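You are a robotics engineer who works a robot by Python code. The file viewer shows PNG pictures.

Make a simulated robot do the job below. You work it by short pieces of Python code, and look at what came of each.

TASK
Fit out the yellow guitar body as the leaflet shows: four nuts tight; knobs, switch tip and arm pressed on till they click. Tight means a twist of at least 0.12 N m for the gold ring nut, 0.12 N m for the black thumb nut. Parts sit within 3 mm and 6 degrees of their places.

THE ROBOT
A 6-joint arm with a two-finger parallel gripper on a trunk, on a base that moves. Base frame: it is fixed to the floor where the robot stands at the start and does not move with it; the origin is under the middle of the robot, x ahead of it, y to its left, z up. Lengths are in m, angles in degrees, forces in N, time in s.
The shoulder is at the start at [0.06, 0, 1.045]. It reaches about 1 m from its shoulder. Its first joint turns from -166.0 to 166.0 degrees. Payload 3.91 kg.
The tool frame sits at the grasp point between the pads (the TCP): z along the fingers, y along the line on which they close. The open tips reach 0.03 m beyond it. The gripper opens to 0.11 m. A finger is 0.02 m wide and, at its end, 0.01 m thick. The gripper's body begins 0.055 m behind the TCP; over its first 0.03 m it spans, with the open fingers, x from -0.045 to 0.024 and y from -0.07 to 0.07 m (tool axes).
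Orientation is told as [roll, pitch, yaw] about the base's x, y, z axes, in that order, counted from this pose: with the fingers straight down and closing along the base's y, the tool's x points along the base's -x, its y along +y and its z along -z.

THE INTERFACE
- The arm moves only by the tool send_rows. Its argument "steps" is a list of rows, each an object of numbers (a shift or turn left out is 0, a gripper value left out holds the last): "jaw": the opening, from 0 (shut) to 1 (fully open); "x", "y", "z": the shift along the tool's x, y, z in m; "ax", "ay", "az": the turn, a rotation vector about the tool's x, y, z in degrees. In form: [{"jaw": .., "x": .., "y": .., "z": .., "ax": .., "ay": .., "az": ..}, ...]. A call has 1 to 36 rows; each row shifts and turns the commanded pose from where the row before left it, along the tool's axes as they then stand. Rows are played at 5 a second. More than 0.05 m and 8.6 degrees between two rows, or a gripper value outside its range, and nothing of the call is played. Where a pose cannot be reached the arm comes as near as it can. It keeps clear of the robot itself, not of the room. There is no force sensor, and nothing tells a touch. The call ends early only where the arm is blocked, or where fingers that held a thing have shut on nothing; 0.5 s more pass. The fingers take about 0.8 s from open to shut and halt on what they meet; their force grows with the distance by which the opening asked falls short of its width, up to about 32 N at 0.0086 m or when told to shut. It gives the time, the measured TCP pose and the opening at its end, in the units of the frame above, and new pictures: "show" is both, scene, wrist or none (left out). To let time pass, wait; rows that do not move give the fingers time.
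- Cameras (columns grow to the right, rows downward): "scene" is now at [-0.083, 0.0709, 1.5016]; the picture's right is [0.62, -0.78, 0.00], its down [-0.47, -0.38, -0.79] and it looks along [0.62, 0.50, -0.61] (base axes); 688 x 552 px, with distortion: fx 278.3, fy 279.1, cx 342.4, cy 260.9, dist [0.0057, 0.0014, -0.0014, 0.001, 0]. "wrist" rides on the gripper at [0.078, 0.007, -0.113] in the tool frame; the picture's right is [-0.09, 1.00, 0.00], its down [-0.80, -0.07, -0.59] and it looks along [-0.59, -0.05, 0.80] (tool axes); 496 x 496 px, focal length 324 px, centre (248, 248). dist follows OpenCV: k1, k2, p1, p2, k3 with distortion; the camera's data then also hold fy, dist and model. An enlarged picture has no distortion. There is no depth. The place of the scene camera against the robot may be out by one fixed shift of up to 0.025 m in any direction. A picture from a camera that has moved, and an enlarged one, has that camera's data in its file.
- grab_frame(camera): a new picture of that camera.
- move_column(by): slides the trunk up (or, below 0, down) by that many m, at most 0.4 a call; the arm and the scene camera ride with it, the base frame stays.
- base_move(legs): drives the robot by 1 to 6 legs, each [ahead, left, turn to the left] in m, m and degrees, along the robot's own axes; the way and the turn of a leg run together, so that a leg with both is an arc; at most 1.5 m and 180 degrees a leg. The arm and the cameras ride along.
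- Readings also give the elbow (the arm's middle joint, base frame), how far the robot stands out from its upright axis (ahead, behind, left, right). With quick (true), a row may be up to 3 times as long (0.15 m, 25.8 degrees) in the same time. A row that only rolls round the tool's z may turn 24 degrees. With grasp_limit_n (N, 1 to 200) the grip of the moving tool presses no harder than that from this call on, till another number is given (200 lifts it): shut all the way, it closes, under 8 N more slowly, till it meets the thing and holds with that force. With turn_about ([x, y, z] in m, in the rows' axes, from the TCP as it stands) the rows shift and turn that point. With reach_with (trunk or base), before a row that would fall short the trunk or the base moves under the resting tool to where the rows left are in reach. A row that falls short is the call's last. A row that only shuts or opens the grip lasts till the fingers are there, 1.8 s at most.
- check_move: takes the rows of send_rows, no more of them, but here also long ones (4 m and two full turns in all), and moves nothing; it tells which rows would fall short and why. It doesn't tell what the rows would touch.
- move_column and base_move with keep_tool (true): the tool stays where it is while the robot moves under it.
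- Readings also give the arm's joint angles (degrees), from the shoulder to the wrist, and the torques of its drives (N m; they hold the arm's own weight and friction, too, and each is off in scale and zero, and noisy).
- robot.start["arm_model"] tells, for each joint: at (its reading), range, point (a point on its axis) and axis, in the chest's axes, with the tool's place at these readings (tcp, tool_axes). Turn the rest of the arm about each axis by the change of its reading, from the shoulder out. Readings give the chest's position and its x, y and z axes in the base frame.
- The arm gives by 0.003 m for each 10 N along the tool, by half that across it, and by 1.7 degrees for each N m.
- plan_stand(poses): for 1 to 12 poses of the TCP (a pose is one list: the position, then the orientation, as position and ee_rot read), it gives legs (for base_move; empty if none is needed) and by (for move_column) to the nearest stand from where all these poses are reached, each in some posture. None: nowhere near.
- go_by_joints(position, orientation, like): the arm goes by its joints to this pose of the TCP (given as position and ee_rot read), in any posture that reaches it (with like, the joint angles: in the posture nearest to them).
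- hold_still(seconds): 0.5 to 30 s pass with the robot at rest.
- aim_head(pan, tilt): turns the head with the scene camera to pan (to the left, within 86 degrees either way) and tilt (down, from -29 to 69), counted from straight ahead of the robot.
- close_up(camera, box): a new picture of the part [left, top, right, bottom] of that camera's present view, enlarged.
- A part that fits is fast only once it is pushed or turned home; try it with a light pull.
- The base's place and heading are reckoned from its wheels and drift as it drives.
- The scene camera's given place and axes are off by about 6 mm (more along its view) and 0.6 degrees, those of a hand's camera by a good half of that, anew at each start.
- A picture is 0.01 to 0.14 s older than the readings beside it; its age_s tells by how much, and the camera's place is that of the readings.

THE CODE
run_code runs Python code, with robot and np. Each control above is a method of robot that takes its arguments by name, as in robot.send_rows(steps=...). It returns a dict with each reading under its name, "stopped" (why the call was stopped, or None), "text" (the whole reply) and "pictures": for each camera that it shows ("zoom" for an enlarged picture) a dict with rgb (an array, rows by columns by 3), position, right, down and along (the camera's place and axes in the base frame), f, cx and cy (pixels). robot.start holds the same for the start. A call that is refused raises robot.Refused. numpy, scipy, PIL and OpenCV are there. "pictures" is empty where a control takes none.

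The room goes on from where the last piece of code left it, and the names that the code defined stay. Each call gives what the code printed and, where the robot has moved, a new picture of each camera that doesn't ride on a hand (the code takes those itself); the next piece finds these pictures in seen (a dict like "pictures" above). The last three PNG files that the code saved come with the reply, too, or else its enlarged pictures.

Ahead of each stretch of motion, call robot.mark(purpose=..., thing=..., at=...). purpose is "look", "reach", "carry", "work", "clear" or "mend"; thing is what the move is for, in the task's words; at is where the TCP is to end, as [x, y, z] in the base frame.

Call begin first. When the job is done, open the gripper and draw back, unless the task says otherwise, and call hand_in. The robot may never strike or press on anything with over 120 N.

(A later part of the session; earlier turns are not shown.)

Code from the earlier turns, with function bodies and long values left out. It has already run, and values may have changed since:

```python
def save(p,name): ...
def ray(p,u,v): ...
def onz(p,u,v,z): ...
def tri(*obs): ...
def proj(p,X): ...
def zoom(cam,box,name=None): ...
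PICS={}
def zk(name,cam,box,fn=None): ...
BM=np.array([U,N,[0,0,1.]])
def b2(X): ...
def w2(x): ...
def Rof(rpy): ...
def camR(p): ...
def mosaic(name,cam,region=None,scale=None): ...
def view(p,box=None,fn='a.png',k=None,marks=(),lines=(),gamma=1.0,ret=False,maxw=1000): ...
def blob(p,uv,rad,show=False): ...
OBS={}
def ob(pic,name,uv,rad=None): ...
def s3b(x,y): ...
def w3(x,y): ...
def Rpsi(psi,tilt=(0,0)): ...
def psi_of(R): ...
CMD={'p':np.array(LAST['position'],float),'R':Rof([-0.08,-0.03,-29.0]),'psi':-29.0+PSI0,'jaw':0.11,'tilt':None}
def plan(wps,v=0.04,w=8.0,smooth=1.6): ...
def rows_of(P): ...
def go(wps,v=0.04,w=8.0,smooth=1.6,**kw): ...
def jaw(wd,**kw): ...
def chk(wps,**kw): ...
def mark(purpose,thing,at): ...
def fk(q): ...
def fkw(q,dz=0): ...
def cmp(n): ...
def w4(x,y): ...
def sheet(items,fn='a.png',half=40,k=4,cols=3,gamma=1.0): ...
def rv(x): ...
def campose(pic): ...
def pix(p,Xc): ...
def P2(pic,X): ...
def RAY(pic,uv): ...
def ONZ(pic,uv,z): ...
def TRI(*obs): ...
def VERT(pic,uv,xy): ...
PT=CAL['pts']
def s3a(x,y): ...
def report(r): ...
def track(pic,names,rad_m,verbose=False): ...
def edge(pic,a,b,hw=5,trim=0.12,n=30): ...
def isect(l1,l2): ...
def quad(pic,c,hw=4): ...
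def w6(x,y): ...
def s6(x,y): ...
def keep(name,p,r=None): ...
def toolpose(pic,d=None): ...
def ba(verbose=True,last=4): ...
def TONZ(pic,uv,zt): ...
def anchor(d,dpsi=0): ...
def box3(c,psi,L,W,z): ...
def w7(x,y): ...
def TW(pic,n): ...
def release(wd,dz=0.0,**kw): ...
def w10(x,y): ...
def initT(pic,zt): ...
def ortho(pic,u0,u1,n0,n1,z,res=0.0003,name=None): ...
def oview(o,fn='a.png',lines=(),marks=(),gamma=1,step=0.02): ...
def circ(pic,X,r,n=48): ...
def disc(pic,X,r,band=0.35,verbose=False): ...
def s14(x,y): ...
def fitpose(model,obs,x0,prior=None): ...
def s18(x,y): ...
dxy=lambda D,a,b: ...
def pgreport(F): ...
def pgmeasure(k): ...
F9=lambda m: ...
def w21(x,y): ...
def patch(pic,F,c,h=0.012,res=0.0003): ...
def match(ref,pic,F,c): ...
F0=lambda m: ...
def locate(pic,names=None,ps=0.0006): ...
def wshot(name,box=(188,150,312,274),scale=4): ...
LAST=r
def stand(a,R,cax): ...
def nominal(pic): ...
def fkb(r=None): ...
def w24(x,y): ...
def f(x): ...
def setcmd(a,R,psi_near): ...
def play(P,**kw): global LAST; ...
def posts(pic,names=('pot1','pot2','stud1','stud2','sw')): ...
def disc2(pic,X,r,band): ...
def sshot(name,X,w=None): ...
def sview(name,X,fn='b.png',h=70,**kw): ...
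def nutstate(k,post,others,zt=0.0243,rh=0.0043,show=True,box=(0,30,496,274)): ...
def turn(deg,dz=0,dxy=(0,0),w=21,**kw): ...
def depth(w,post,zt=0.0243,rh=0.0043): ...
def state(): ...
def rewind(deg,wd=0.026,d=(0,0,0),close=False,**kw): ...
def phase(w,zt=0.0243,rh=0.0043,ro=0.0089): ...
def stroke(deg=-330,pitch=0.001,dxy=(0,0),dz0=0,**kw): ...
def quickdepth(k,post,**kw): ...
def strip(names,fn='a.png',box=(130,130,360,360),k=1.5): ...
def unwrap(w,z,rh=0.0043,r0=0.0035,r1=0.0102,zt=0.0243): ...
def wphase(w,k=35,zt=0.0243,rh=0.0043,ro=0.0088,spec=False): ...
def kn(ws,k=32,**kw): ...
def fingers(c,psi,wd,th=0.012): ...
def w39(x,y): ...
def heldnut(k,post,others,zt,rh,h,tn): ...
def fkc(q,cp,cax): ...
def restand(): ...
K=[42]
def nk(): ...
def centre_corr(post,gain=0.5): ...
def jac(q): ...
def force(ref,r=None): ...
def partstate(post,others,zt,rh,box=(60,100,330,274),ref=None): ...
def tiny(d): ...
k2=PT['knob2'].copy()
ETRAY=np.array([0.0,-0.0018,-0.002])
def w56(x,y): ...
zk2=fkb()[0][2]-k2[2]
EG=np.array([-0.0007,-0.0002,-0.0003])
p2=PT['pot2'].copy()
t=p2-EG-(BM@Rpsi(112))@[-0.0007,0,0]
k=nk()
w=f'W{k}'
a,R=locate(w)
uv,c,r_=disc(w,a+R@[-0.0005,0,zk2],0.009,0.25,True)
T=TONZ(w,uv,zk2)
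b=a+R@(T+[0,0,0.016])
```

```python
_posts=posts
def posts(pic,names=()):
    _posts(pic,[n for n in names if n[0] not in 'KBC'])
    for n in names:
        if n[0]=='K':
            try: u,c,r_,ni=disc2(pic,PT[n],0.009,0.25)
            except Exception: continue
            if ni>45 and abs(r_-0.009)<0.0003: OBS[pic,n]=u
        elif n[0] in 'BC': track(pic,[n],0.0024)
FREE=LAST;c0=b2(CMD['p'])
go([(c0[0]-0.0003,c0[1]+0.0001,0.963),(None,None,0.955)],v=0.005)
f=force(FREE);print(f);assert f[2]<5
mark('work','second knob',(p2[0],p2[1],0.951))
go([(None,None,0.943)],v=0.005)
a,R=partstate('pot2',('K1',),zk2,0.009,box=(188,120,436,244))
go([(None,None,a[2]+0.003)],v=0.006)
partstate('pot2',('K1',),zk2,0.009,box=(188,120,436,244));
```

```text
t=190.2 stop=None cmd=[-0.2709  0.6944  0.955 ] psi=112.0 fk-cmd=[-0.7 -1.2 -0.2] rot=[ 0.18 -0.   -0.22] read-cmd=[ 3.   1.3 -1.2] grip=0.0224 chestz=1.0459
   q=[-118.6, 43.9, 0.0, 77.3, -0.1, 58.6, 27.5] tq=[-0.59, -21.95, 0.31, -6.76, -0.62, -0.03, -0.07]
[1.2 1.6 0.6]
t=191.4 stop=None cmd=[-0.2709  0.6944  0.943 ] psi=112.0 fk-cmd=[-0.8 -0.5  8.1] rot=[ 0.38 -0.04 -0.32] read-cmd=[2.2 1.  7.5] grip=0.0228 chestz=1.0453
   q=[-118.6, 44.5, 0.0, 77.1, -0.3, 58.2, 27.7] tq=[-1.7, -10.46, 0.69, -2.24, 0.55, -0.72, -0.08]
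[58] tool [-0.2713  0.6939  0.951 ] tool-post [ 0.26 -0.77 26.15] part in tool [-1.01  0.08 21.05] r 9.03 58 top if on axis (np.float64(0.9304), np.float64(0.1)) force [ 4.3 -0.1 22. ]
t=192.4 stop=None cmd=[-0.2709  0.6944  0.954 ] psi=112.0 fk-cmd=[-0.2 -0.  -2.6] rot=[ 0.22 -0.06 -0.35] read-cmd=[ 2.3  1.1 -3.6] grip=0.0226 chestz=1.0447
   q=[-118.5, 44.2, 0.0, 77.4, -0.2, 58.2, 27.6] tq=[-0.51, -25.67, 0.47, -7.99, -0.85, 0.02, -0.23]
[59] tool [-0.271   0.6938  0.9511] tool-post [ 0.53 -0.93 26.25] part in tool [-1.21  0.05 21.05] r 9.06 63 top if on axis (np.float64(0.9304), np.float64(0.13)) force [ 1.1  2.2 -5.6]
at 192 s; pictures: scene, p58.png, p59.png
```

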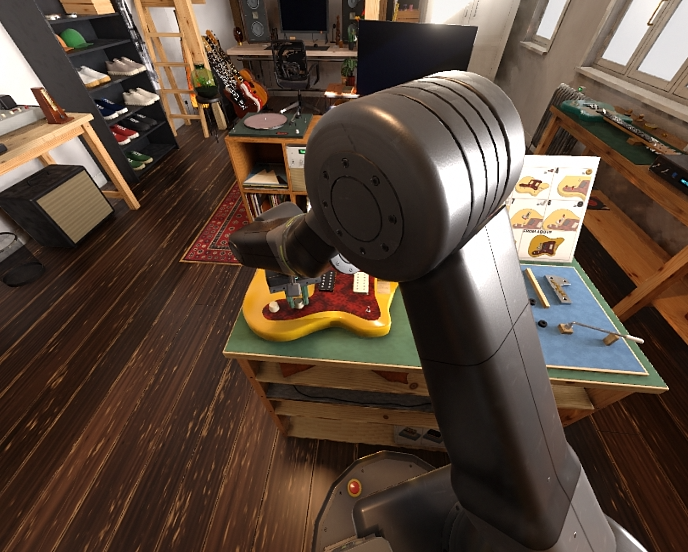

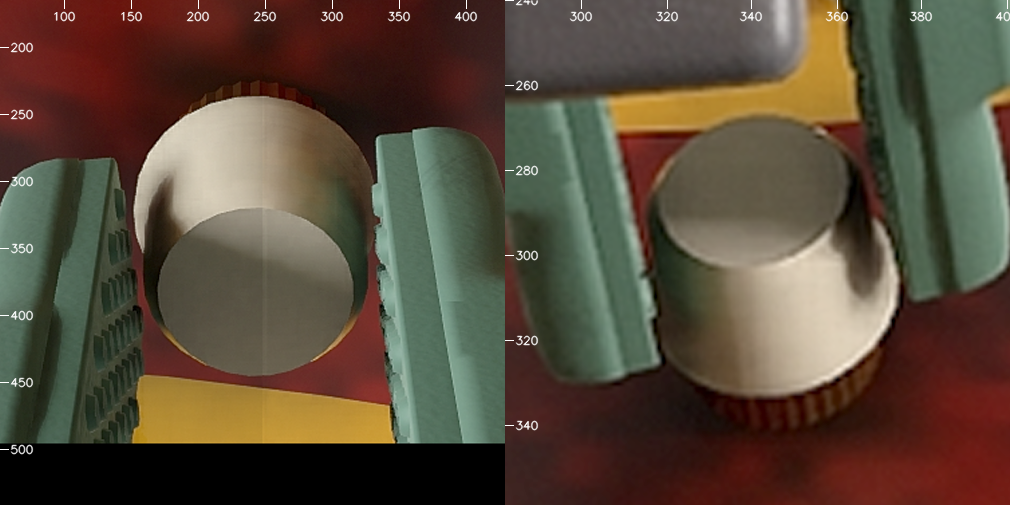

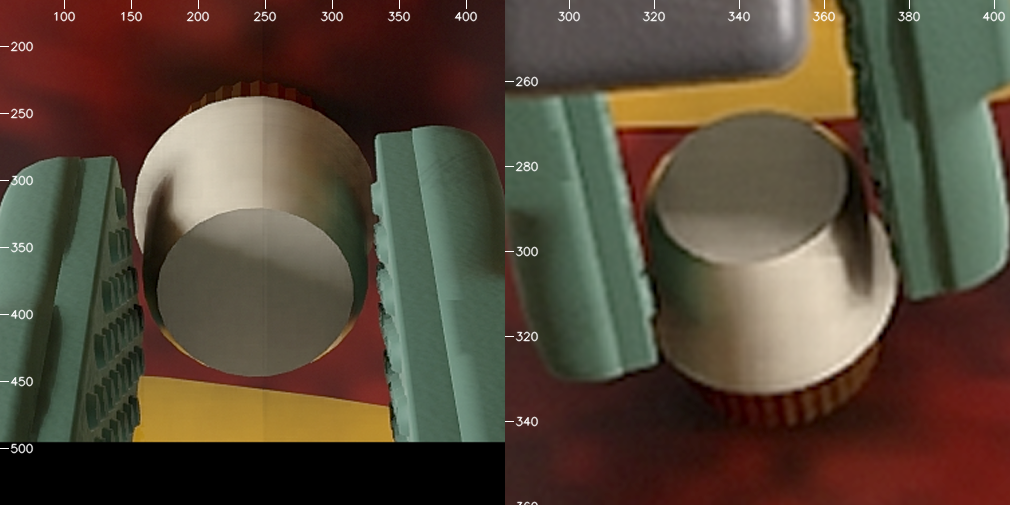

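```python
mark('clear','second knob',(p2[0],p2[1],0.975))
release(0.032,-0.002)
tp=PT['tip'].copy();print(tp);disc('W10',tp,0.0038,0.25,True)
t=tp+[0,0,0.0195]
mark('reach','switch tip',t);t=t-[-0.0004,-0.0008,-0.0008]
go([(None,None,0.975,None,None,0.02),(-0.235,0.692,0.99,108,0.026),(t[0]-0.035,t[1],0.98,78),(t[0],t[1],0.95,75),(None,None,t[2],None,None,0.016)],v=0.045)
k=nk();w=f'W{k}';wshot(w)
OBS[w,'tip'],_,rt=disc(w,tp,0.0038,0.45,True);a,R=locate(w);print('tip in tool',(tp-a)@R)
view(w,None,'a.png',k=1.3,marks=[OBS[w,'tip']])
sshot(f'S{k}',tp,w);sview(f'S{k}',tp,lines=[circ(f'S{k}',tp,rt),circ(f'S{k}',tp-[0,0,0.017],0.005)])
```

```text
t=193.3 stop=None cmd=[-0.2709  0.6944  0.952 ] psi=112.0 fk-cmd=[-0.4 -0.8 -0.6] rot=[ 0.12  0.05 -0.36] read-cmd=[ 2.1  0.6 -1. ] grip=0.0316 chestz=1.0452
   q=[-118.5, 44.2, 0.0, 77.4, 0.0, 58.2, 27.5] tq=[0.01, -21.86, 1.04, -7.35, -0.87, 0.18, -0.13]
[0.1135 0.653  0.8869]
W10 shift mm [ 0.06 -0.04] r 4.01 inl 72
t=197.2 stop=None cmd=[0.1139 0.6538 0.9072] psi=75.0 fk-cmd=[ 0.4 -2.2 -1. ] rot=[-0.15  0.2   0.01] read-cmd=[ 3.  -1.1 -1.4] grip=0.0256 chestz=1.0444
   q=[-77.2, 32.8, 0.0, 111.7, 0.4, 35.6, 22.5] tq=[-0.54, -14.86, 0.23, -3.62, -0.66, -0.06, -0.13]
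W60 shift mm [-0.96 -0.46] r 4.0 inl 63
  locate W60 1 d [0.88 0.28 0.3 ] tool [0.1152 0.6518 0.9065] tool-cmd [ 1.29 -1.96 -0.75] res 0.1
tip in tool [-0.0007  0.0019  0.0196]
at 197 s; pictures: scene, a.png, b.png
```

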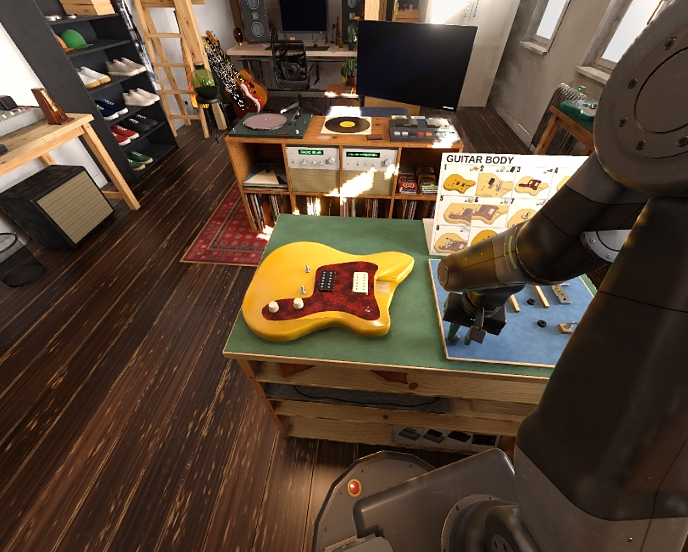

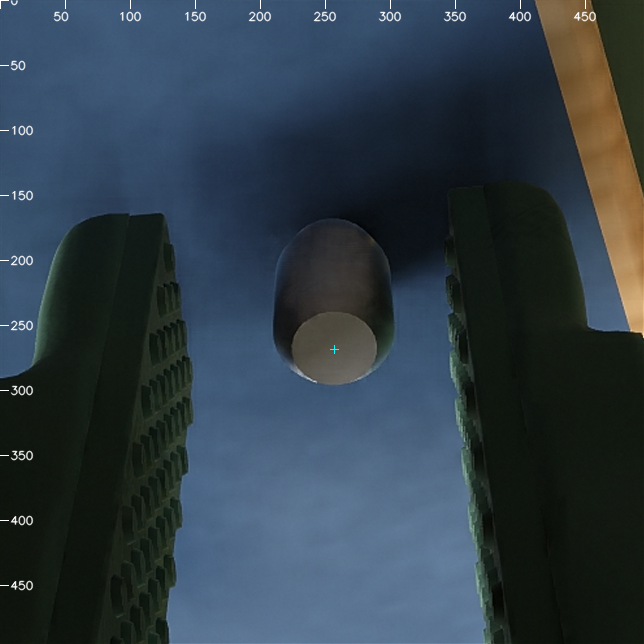

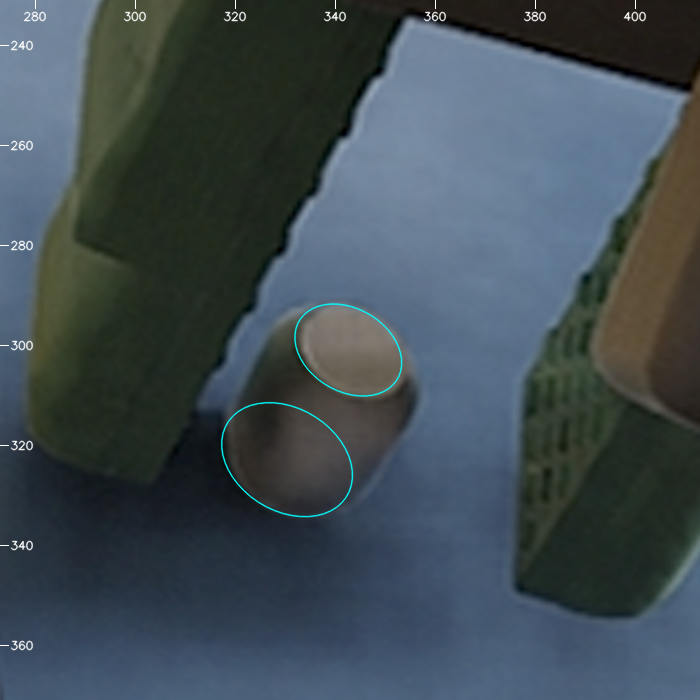

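```python
OBS[f'S{k}','tip']=disc(f'S{k}',tp,0.004,0.25,True)[0]
sshot('S60g',np.array([-0.2,0.73,0.92]))
for n in [n for (p,n) in list(OBS) if p=='S14' and n[:2]=='C_']:
    X=ONZ('S14',OBS.pop(('S14',n)),PT['B_n0'][2]);PT[n]=X
Cn=[n for n in PT if n[:2]=='C_'];track('S60g',Cn,0.0024);track('S21g',Cn,0.0024)
PT['K2']=np.r_[PT['pot2'][:2],PT['K1'][2]];OBS['S60g','K2']=disc('S60g',PT['K2'],0.009,0.2,True)[0];OBS['W59','K2']=disc('W59',PT['K2'],0.009,0.2,True)[0]
s=state();s[:2]+=0.85*(tp-a)[:2];s2=s.copy();s2[4]=0;play(np.array([s,s2]))
assert 0.008<LAST['grip_width']<0.014
ztp=fkb()[0][2]-tp[2];print(ztp)
sw=PT['sw'].copy();t=sw-[0.0,-0.001,-0.0007]
mark('carry','switch tip',(sw[0],sw[1],0.948))
go([(None,None,0.955,None,None,0.025),(0.085,0.66,0.99,78),(t[0]+0.025,t[1]-0.004,0.995,93),(t[0],t[1],0.977,95,None,0.02)],v=0.04)
k=nk();w=f'W{k}';mosaic(w,'wrist',[130,100,400,290]);sshot(f'S{k}',sw,w)
view(w,None,'a.png',marks=[P2(w,PT[n]) for n in ['sw']+Cn]);sview(f'S{k}',sw+[0,0,0.01])
```

```text
S60 shift mm [ 0.4  -0.01] r 3.98 inl 41
C_n5 REJ [ 1.1 -0.8] [0.86 0.97] 0.036
C_f2 REJ [ 1.2 -0.7] [0.83 1.02] 0.033
S60g shift mm [0.25 0.21] r 9.07 inl 57
W59 shift mm [0.09 0.13] r 9.05 inl 66
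t=198.1 stop=None cmd=[0.1125 0.6548 0.9072] psi=75.0 fk-cmd=[-0.7 -1.9 -0.4] rot=[-0.14  0.14  0.09] read-cmd=[ 3.4 -1.3 -1.4] grip=0.0102 chestz=1.0444
   q=[-77.6, 32.8, 0.0, 111.5, 0.3, 35.8, 22.9] tq=[0.49, -14.96, 0.28, -4.08, -0.6, 0.02, -0.07]
0.019904849262133983
t=201.3 stop=None cmd=[-0.1011  0.6967  0.977 ] psi=95.0 fk-cmd=[-0.1 -0.9 -0.9] rot=[-0.07  0.19 -0.14] read-cmd=[ 3.5 -0.  -0.7] grip=0.0102 chestz=1.0443
   q=[-103.6, 32.5, 0.0, 93.7, 0.3, 53.7, 29.2] tq=[0.07, -17.47, 0.5, -5.98, -0.79, 0.01, -0.2]
at 201 s; pictures: scene, a.png, b.png
```

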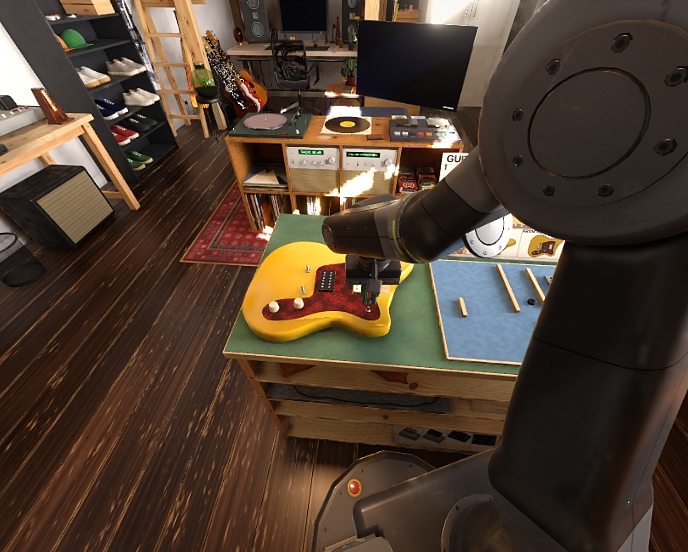

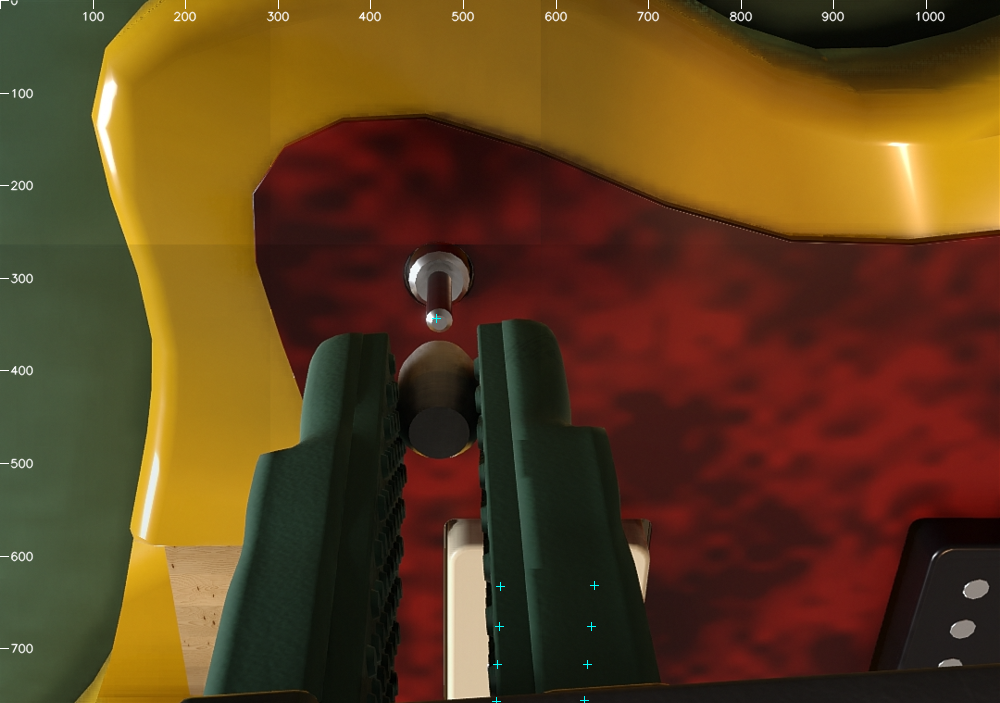

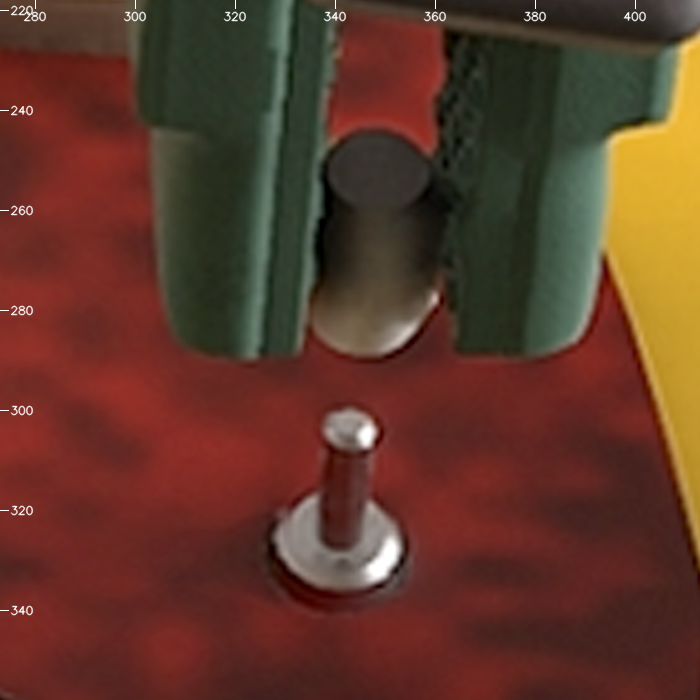

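```python
posts(w,('sw','B_n0','B_n1'));ba(last=1);sw=PT['sw'].copy();print(sw);a,R=toolpose(w)
uv,c,r_=disc(w,ONZ(w,np.array([439,432.5])*1.08,a[2]-ztp),0.004,0.2,True);TT=TONZ(w,uv,ztp);b=a+R@(TT+[0,0,0.017]);need=sw-b;print(TT,'need',np.round(need*1000,2),a-b2(CMD['p']))
view(w,[uv[0]-110,uv[1]-220,uv[0]+110,uv[1]+50],'c.png',k=3,gamma=0.6,lines=[circ(w,c,0.004),circ(w,b,0.005)])
c0=b2(CMD['p'])
go([(c0[0]+need[0],c0[1]+need[1],c0[2]+need[2]+0.002)],v=0.007)
k=nk();w=f'W{k}';mosaic(w,'wrist',[188,140,436,290]);posts(w,('B_n0',));
a,R=locate(w);b=a+R@(TT+[0,0,0.017]);need=sw-b;print('need',np.round(need*1000,2))
view(w,None,'a.png',gamma=0.7,lines=[circ(w,np.r_[sw[:2],0.9075],0.005)],marks=[P2(w,PT['B_n0'])])
sshot(f'S{k}',sw,w);sview(f'S{k}',sw,lines=[circ(f'S{k}',a+R@TT,0.004),circ(f'S{k}',np.r_[sw[:2],0.9075],0.005)])
```

```text
sw [-0.42  0.78] 1.17 61
cost 219.9 dof 535 he [ 3.04  1.3  -3.56] [ 0.18 -0.05  0.38] sd [0.18 0.17 0.58] [0.05 0.06 0.04] fing [0.0096 0.0007 0.03  ]
  W61 [ 0.35 -0.56  0.05] [ 0.02  0.03 -0.07]
[-0.1012  0.6958  0.9231]
W61 shift mm [0.04 0.02] r 4.01 inl 69
[-0.0007  0.      0.0199] need [ -0.08  -0.12 -16.21] [ 0.0002 -0.0014 -0.0008]
t=202.5 stop=None cmd=[-0.1012  0.6966  0.9628] psi=95.0 fk-cmd=[ 0.1 -0.9 -1.6] rot=[-0.15  0.13 -0.15] read-cmd=[ 3.1  1.  -2.5] grip=0.0102 chestz=1.0443
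   q=[-103.6, 34.0, 0.0, 94.4, 0.3, 51.6, 29.2] tq=[0.44, -17.84, 0.15, -6.65, -0.85, -0.01, -0.12]
  locate W62 1 d [ 0.23  0.15 -0.01] tool [-0.1008  0.6959  0.9612] tool-cmd [ 0.34 -0.72 -1.59] res 0.1
need [-0.17 -0.67 -1.25]
at 203 s; pictures: scene, c.png, a.png, b.png
```

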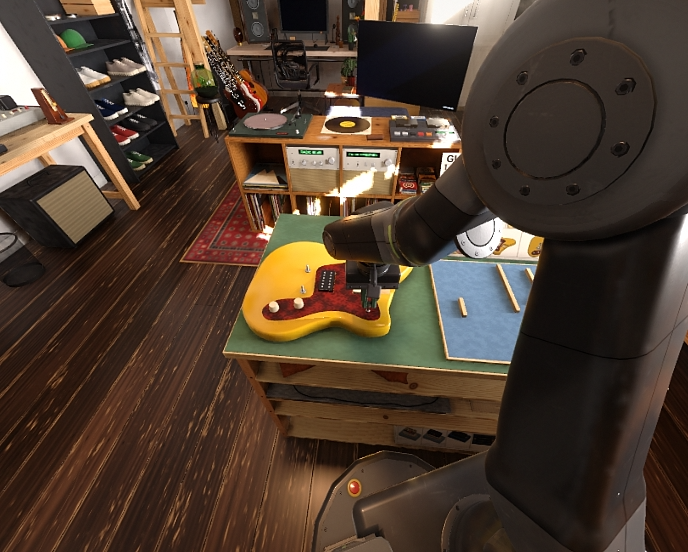

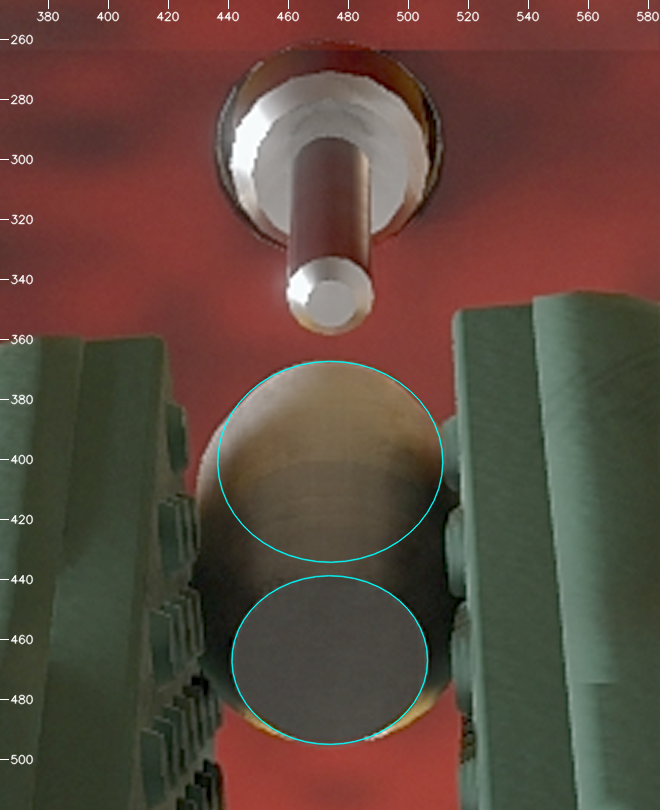

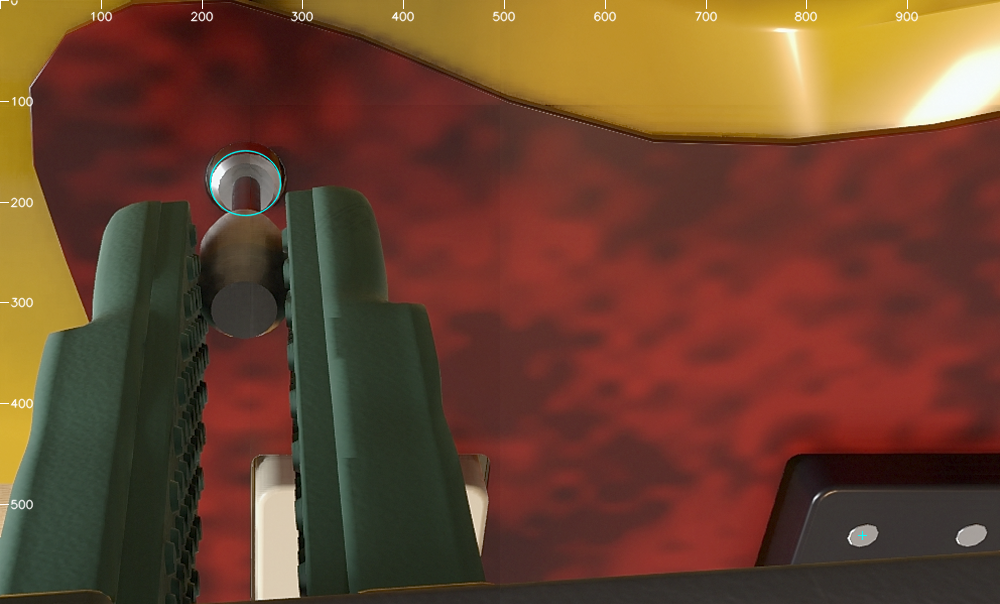

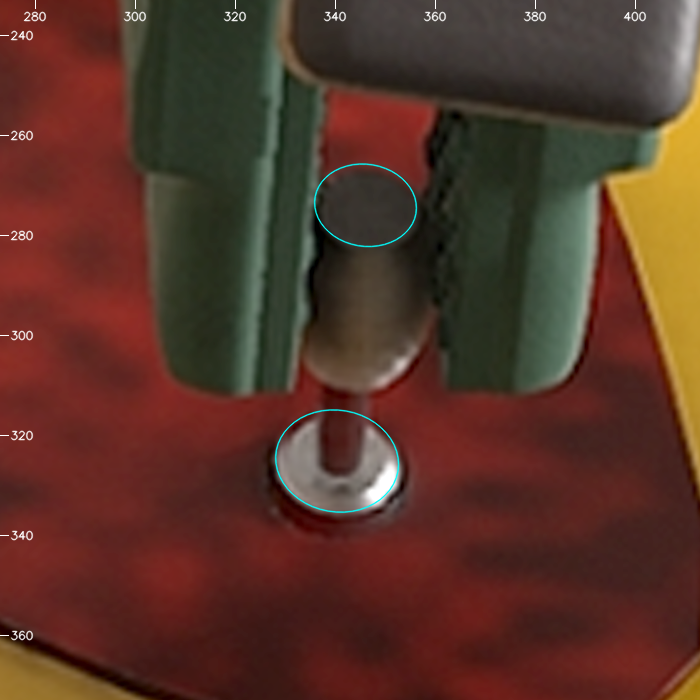

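```python
FREE=LAST;c0=b2(CMD['p'])
go([(c0[0]-0.0002,c0[1]-0.0005,c0[2]-0.0003),(None,None,0.9555)],v=0.004)
a,R=partstate('sw',('B_n0',),ztp,0.004,box=(188,160,436,284))
f=force(FREE)
if f[2]<4:
    mark('work','switch tip',(sw[0],sw[1],0.949))
    go([(None,None,0.944)],v=0.005)
    a,R=partstate('sw',('B_n0',),ztp,0.004,box=(188,166,436,290))
```

```text
t=203.6 stop=None cmd=[-0.1014  0.6961  0.9555] psi=95.0 fk-cmd=[-0.7 -0.3 -0.3] rot=[ 0.02  0.24 -0.16] read-cmd=[ 2.6 -0.3 -0.7] grip=0.0102 chestz=1.0444
   q=[-103.7, 34.6, 0.0, 94.7, 0.3, 50.5, 29.3] tq=[-0.05, -16.55, 0.3, -5.07, -0.47, 0.18, 0.01]
[63] tool [-0.102   0.6958  0.9552] tool-post [-0.86  0.01 32.2 ] part in tool [-0.68  0.01 19.9 ] r 4.03 61 top if on axis (np.float64(0.9365), np.float64(1.02)) force [0.3 1.5 3.2]
t=204.6 stop=None cmd=[-0.1014  0.6961  0.944 ] psi=95.0 fk-cmd=[-0.6 -0.7  4.5] rot=[-0.02  0.2  -0.16] read-cmd=[2.5 1.1 4.1] grip=0.0102 chestz=1.0456
   q=[-103.7, 35.4, 0.0, 94.9, 0.3, 49.6, 29.3] tq=[-0.2, -11.07, 0.21, -3.1, -0.07, -0.23, -0.11]
[64] tool [-0.1019  0.6954  0.9485] tool-post [-0.79 -0.39 25.4 ] part in tool [-0.69  0.01 19.9 ] r 4.03 56 top if on axis (np.float64(0.929), np.float64(0.92)) force [ 1.  -0.5 15.6]
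at 205 s; pictures: scene, p63.png, p64.png
```

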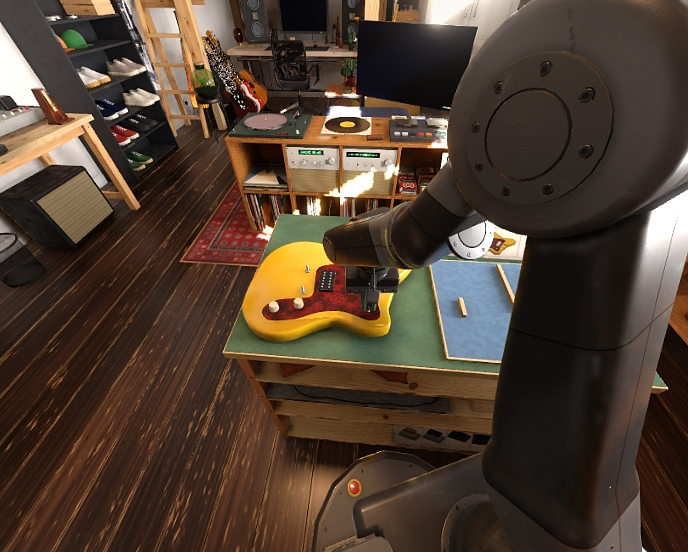

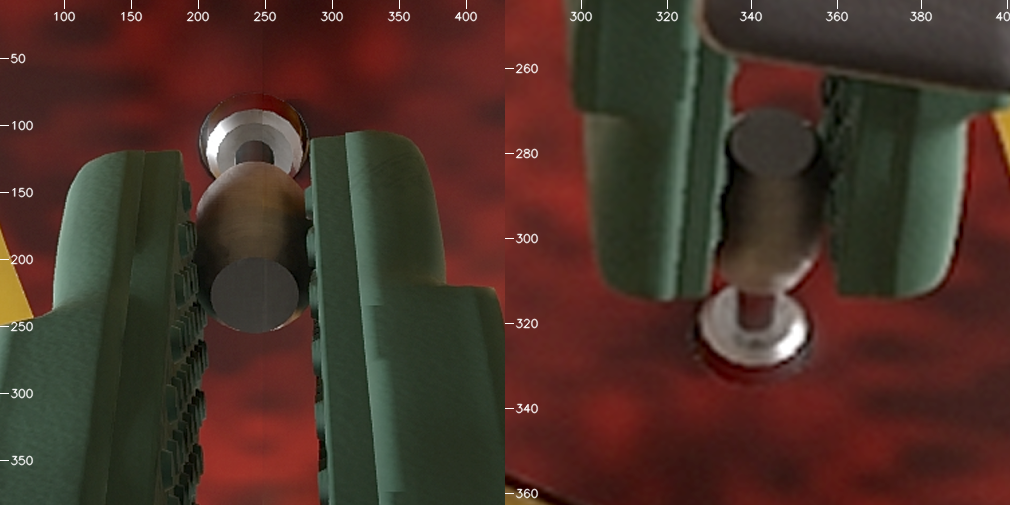

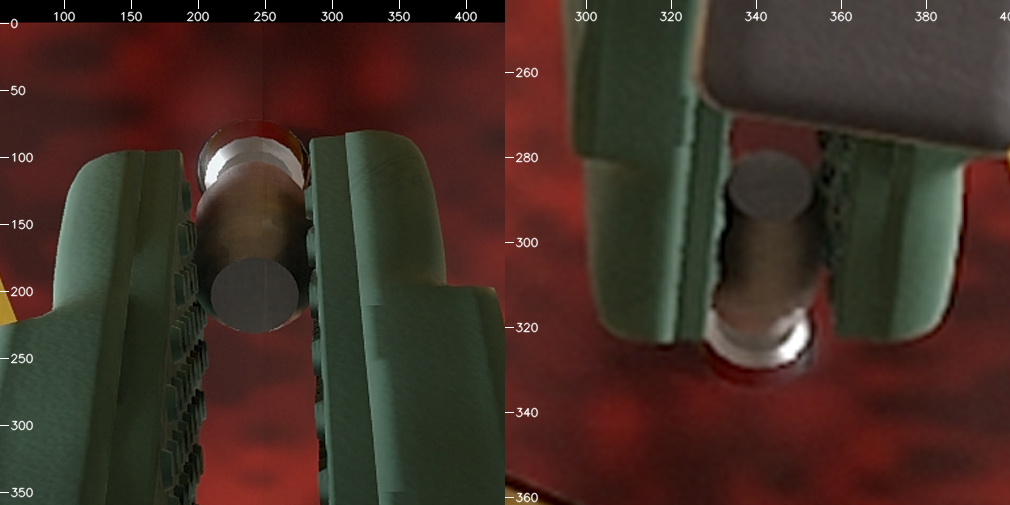

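```python
go([(None,None,0.9415)],v=0.005)
a,R=partstate('sw',(),ztp,0.004,box=(188,150,312,274))
go([(None,None,a[2]+0.003)],v=0.006)
a,R=partstate('sw',(),ztp,0.004,box=(188,150,312,274))
```

```text
t=205.3 stop=None cmd=[-0.1014  0.6961  0.9415] psi=95.0 fk-cmd=[-0.6 -0.8  7.1] rot=[ 0.09  0.26 -0.06] read-cmd=[2.5 1.  6.5] grip=0.0102 chestz=1.0456
   q=[-103.7, 35.4, 0.0, 94.9, 0.3, 49.5, 29.2] tq=[0.05, -7.57, 0.03, -1.42, 0.21, -0.46, -0.09]
[65] tool [-0.102   0.6953  0.9486] tool-post [-0.85 -0.44 25.59] part in tool [-0.7  -0.01 19.9 ] r 4.04 60 top if on axis (np.float64(0.9292), np.float64(1.0)) force [ 1.1 -1.7 23.9]
t=206.2 stop=None cmd=[-0.1014  0.6961  0.9516] psi=95.0 fk-cmd=[-0.8 -0.5 -2. ] rot=[-0.12  0.07 -0.2 ] read-cmd=[ 2.4  1.1 -3.3] grip=0.0103 chestz=1.0451
   q=[-103.8, 35.2, 0.0, 94.9, 0.2, 49.9, 29.5] tq=[-1.68, -19.99, 0.27, -6.66, -0.66, 0.01, -0.05]
[66] tool [-0.1022  0.6956  0.9496] tool-post [-1.03 -0.13 26.56] part in tool [-0.71  0.04 19.9 ] r 4.02 61 top if on axis (np.float64(0.9306), np.float64(1.16)) force [ 2.1  1.9 -3.9]
at 206 s; pictures: scene, p65.png, p66.png
```

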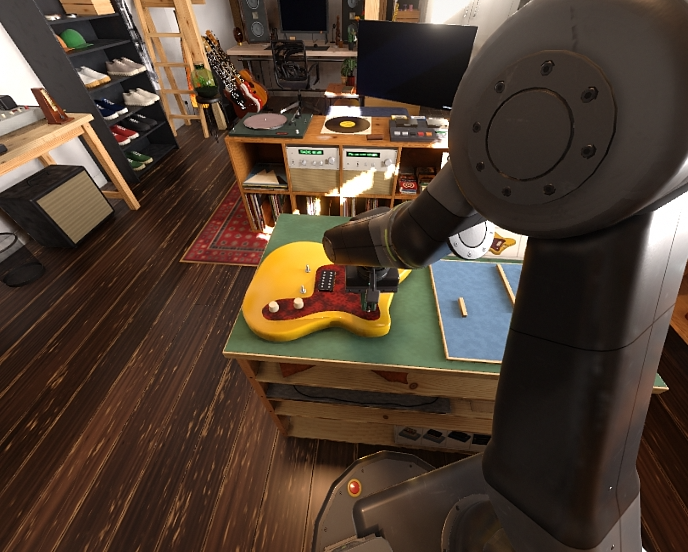

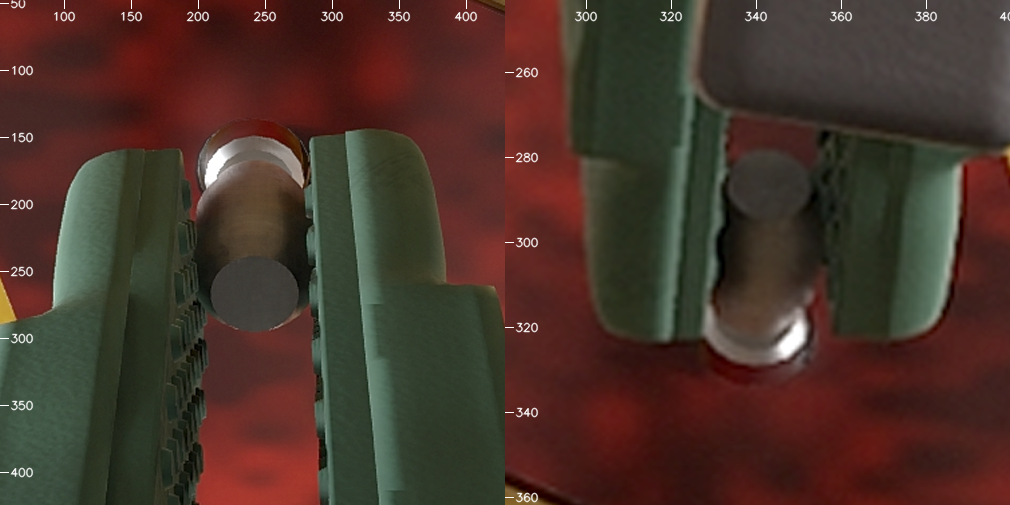

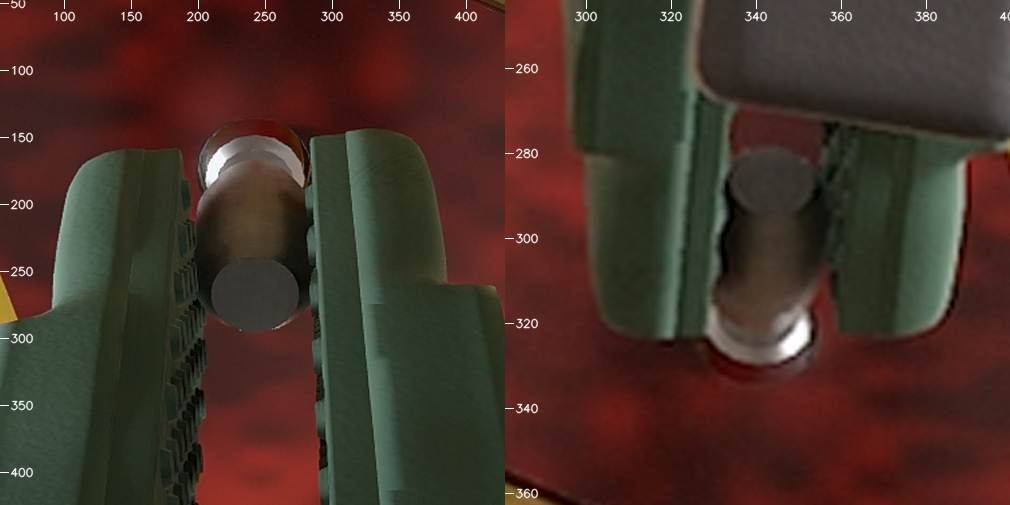

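```python
ba(False);A_,B_,C_=[PT[n].copy() for n in('br_a','br_b','br_c')];print(A_,B_,C_,np.linalg.norm(A_-B_),np.linalg.norm(PT['stud1']-PT['stud2']))
d=(B_-A_)/np.linalg.norm(B_-A_);bpsi=np.degrees(np.arctan2(d[1],d[0]));side=np.array([d[1],-d[0],0])
for nm,pic,uv in (('end r','W39',w39(469,284)),('end l','W39',w39(422,404)),('inner','W39',w39(113,101)),('inner','W56',w56(432,121)),('corner','W56',w56(638,374))):
    X=ONZ(pic,uv,A_[2])-A_;print(nm,round(X@d*1000,1),round(X@side*1000,1))
t=A_+0.036*d+[0,0,0.0225];print(bpsi,t)
mark('clear','switch tip',(sw[0],sw[1],0.975))
release(0.024,-0.002)
mark('reach','bridge',t);t=t-[0.0,-0.002,-0.0018]
go([(None,None,0.975,None,None,0.02),(-0.065,0.705,0.992,95,0.042),(t[0]-0.035,t[1]-0.008,0.98,bpsi),(t[0],t[1],0.95,bpsi),(None,None,0.917,None,None,0.016)],v=0.045)
k=nk();w=f'W{k}';mosaic(w,'wrist',[100,40,344,284])
for n,r_ in (('br_a',0.00365),('br_b',0.00365)): OBS[w,n]=disc(w,PT[n],r_,0.3,True)[0]
a,R=locate(w);view(w,None,'a.png',marks=[OBS[w,n] for n in('br_a','br_b')],k=0.8)
sshot(f'S{k}',np.array([-0.2,0.73,0.92]));view(f'S{k}',None,'b.png',marks=[P2(f'S{k}',PT[n]) for n in('K1','K2','stud1','stud2','B_n0')],k=1.3)
```

```text
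[0.4143 0.7897 0.8801] [0.4115 0.8635 0.8802] [0.4428 0.8537 0.8802] 0.07392335599203927 0.0742044618934623
end r -10.4 12.7
end l -10.3 -12.4
inner 49.6 12.8
inner 49.9 12.3
corner 84.7 -12.6
92.14929830866919 [0.413  0.8256 0.9026]
t=207.1 stop=None cmd=[-0.1014  0.6961  0.9496] psi=95.0 fk-cmd=[-0.9 -0.9 -1.1] rot=[-0.1   0.06 -0.19] read-cmd=[ 2.3  0.6 -1.6] grip=0.0238 chestz=1.0455
   q=[-103.8, 35.3, 0.0, 95.0, 0.2, 49.7, 29.5] tq=[0.22, -17.63, 0.13, -5.93, -0.76, 0.04, -0.09]
t=211.8 stop=None cmd=[0.413  0.8276 0.917 ] psi=92.1 fk-cmd=[-1.1 -0.6 -0.8] rot=[-0.2   0.2  -0.16] read-cmd=[ 3.1 -1.  -1.2] grip=0.0429 chestz=1.0449
   q=[-45.3, 55.0, 0.0, 62.5, 0.1, 62.7, -26.1] tq=[0.11, -25.86, 0.32, -7.34, -0.94, 0.04, -0.08]
W67 shift mm [-0.82  0.5 ] r 3.64 inl 62
W67 shift mm [-0.55  0.14] r 3.62 inl 52
  locate W67 2 d [ 0.67 -0.5   0.28] tool [0.4126 0.8265 0.9165] tool-cmd [-0.4  -1.09 -0.49] res 0.8
at 212 s; pictures: scene, a.png, b.png
```

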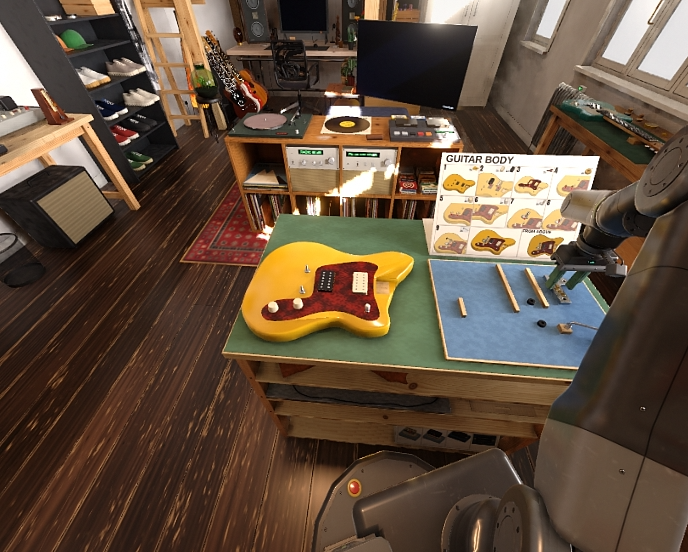

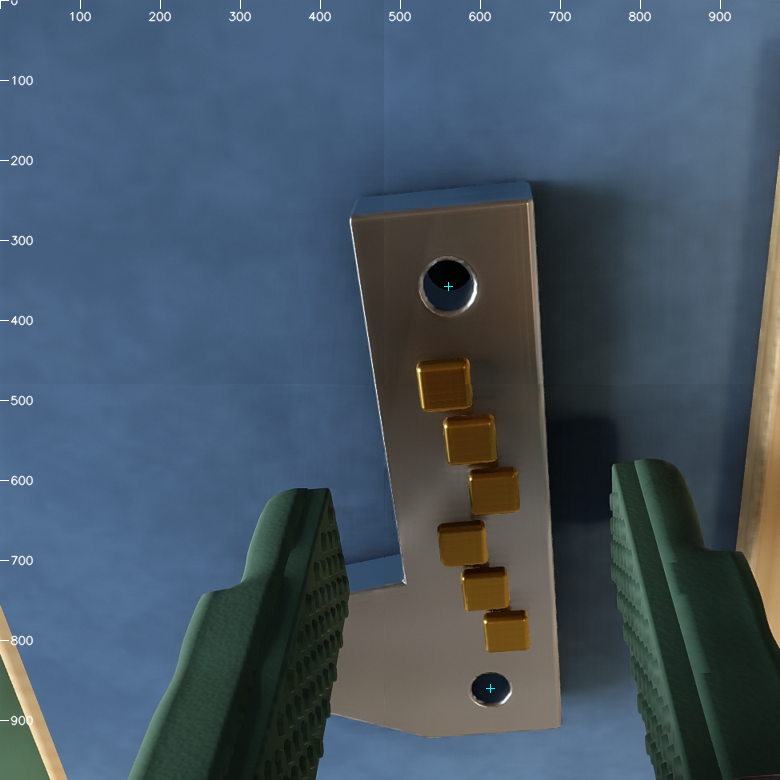

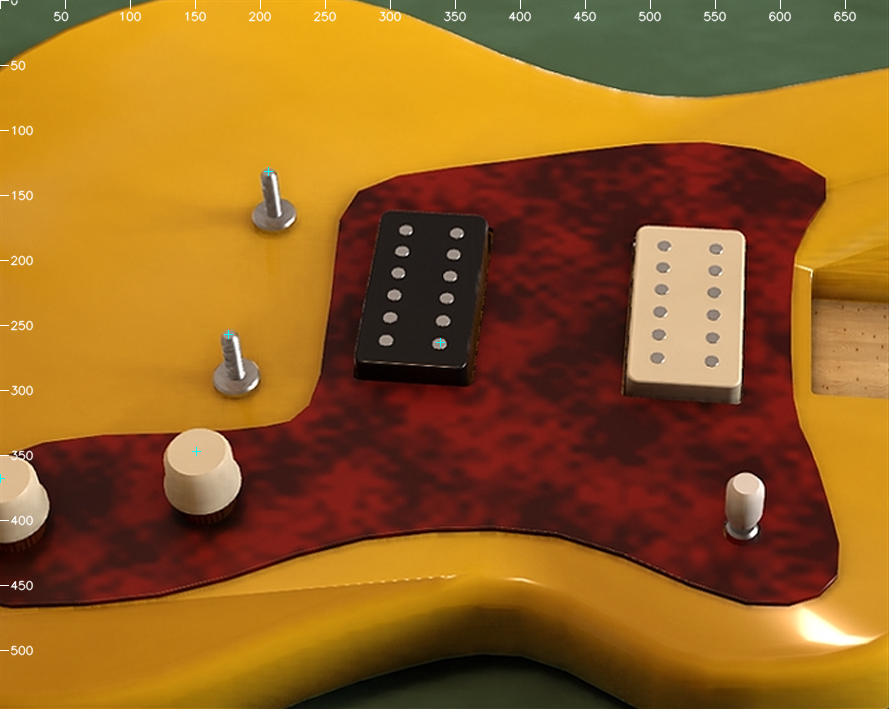

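```python
GN=[n for n in PT if n in('pot1','pot2','stud1','stud2','sw','K1','K2') or n[:2] in('B_','C_','cA','cB')]
def gshift(pic,apply=False):
    A=[];b=[];c=np.array([-0.2,0.76]);H,W=PICS[pic]['rgb'].shape[:2]
    for n in GN:
        uv=P2(pic,PT[n])
        if not(25<uv[0]<W-25 and 25<uv[1]<H-25): continue
        if n[:2] in('B_','C_'): r0,wt=0.0023,1
        elif n[0]=='K': r0,wt=0.009,2
        else: continue
        try: u,X,r_,ni=disc2(pic,PT[n],r0,0.45 if wt==1 else 0.25)
        except Exception: continue
        if ni<25 or abs(r_/r0-1)>0.12: continue
        d=(X-PT[n])[:2];p=PT[n][:2]-c;A+=[[wt,0,-p[1]*wt],[0,wt,p[0]*wt]];b+=list(d*wt)
    x=np.linalg.lstsq(np.array(A),np.array(b),rcond=None)[0];print(pic,len(b)//2,'shift mm',np.round(x[:2]*1000,2),'deg',round(np.degrees(x[2]),3),'rms',round(np.std(np.array(A)@x-b)*1000,2))
    return x
def gapply(x):
    c=np.array([-0.2,0.76,0])
    for n in GN: PT[n]=rv([0,0,x[2]])@(PT[n]-c)+c+[x[0],x[1],0]
xs={p:gshift(p) for p in('S21g','S39','S48','S56','S60g','S67')}
```

```text
S21g 25 shift mm [ 0.06 -0.03] deg 0.03 rms 0.45
S39 12 shift mm [-0.23 -0.29] deg -0.359 rms 0.08
S48 12 shift mm [-0.23 -0.35] deg -0.491 rms 0.07
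S56 14 shift mm [-0.23 -0.32] deg -0.11 rms 0.21
S60g 25 shift mm [ 0.11 -0.14] deg 0.075 rms 0.2
S67 24 shift mm [ 0.03 -0.25] deg 0.036 rms 0.19
at 212 s; pictures: none, as the robot has not moved
```

```python
t=A_+0.036*d+[0,0,0.0225]-np.array([-0.0004,-0.0011,-0.0008])
go([tuple(t)],v=0.007)
jaw(0.0,grasp_limit_n=26)
assert 0.022<LAST['grip_width']<0.027
k=nk();w=f'W{k}';mosaic(w,'wrist',[188,90,312,290]);a,R=toolpose(w);zb=a[2]-A_[2]
BT={n:TONZ(w,disc(w,PT[n],0.00365,0.35,True)[0],zb) for n in('br_a','br_b')};print(BT)
s1,s2=PT['stud1'].copy(),PT['stud2'].copy()
def target2(BT,s1,s2):
    dl=BT['br_b']-BT['br_a'];dw=(BM@Rpsi(0))@dl;ps=(np.degrees(np.arctan2(*(s1-s2)[1::-1])-np.arctan2(dw[1],dw[0])))%360
    return (s1+s2)/2-(BM@Rpsi(ps))@((BT['br_a']+BT['br_b'])/2),ps
t,ps=target2(BT,s1,s2);print(t,ps)
mark('carry','bridge',(t[0],t[1],0.937));t=t-[-0.0004,0.0003,0]
go([(None,None,0.955,None,None,0.025),(0.37,0.815,0.995,104),(t[0]+0.04,t[1],0.998,ps-8),(t[0],t[1],0.985,ps,None,0.03),(None,None,0.964,None,None,0.012)],v=0.045)
k=nk();w=f'W{k}';mosaic(w,'wrist',[100,40,460,284]);posts(w,[n for n in GN if n[:2]=='B_' and n[3] in '2345']);a,R=locate(w)
BT={n:TONZ(w,disc(w,a+R@BT[n],0.00365,0.35,True)[0],zb) for n in('br_a','br_b')};print(BT)
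for n,s in (('br_a',s2),('br_b',s1)): print(n,'need',np.round((s-a-R@(BT[n]+[0,0,0.01]))*1000,2))
view(w,None,'a.png',lines=[circ(w,np.r_[s2[:2],0.905],0.008)]);sshot(f'S{k}',(s1+s2)/2,w);sview(f'S{k}',(s1+s2)/2,h=130,marks=[P2(f'S{k}',a+R@BT[n]) for n in BT])
```

```text
t=212.9 stop=None cmd=[0.4134 0.8267 0.9034] psi=92.1 fk-cmd=[-1.4 -2.3 -1.6] rot=[-0.21  0.2  -0.16] read-cmd=[ 2.6 -2.4 -3. ] grip=0.0429 chestz=1.0449
   q=[-45.2, 55.9, 0.0, 63.4, 0.1, 60.9, -26.2] tq=[-0.07, -26.76, 0.54, -7.06, -0.95, -0.05, -0.13]
t=214.3 stop=None cmd=[0.4134 0.8267 0.9034] psi=92.1 fk-cmd=[-1.  -2.7 -2.8] rot=[ 0.05  0.29 -0.16] read-cmd=[ 3.  -2.2 -3.1] grip=0.0254 chestz=1.0449
   q=[-45.1, 55.9, 0.0, 63.6, 0.3, 60.5, -26.4] tq=[0.0, -26.74, 0.11, -7.91, -1.14, 0.12, 0.01]
W68 shift mm [-1.08 -0.09] r 3.62 inl 56
W68 shift mm [-0.78 -0.88] r 3.56 inl 52
{'br_a': array([0.0345, 0.0002, 0.0205]), 'br_b': array([-0.0387,  0.0001,  0.0205])}
[-0.2713  0.7848  0.9465] 269.8463244520073
t=221.0 stop=None cmd=[-0.2709  0.7845  0.964 ] psi=269.8 fk-cmd=[-1.1  0.7  1. ] rot=[-0.17  0.03 -0.18] read-cmd=[2.1 1.6 0.1] grip=0.0254 chestz=1.0454
   q=[-112.0, 51.0, 0.0, 61.4, 0.2, 67.6, -137.1] tq=[-0.04, -26.75, 0.53, -8.49, -1.04, -0.07, -0.09]
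  locate W69 8 d [-0.05 -0.17  0.37] tool [-0.272   0.7851  0.9653] tool-cmd [-1.11  0.57  1.34] res 2.3
W69 shift mm [-0.06 -0.11] r 4.39 inl 53
W69 shift mm [ 0.05 -0.09] r 3.58 inl 39
{'br_a': array([0.0344, 0.0001, 0.0205]), 'br_b': array([-0.0388,  0.0002,  0.0205])}
br_a need [ 0.71  0.45 -8.7 ]
br_b need [ 0.75 -0.59 -8.97]
at 221 s; pictures: scene, a.png, b.png
```

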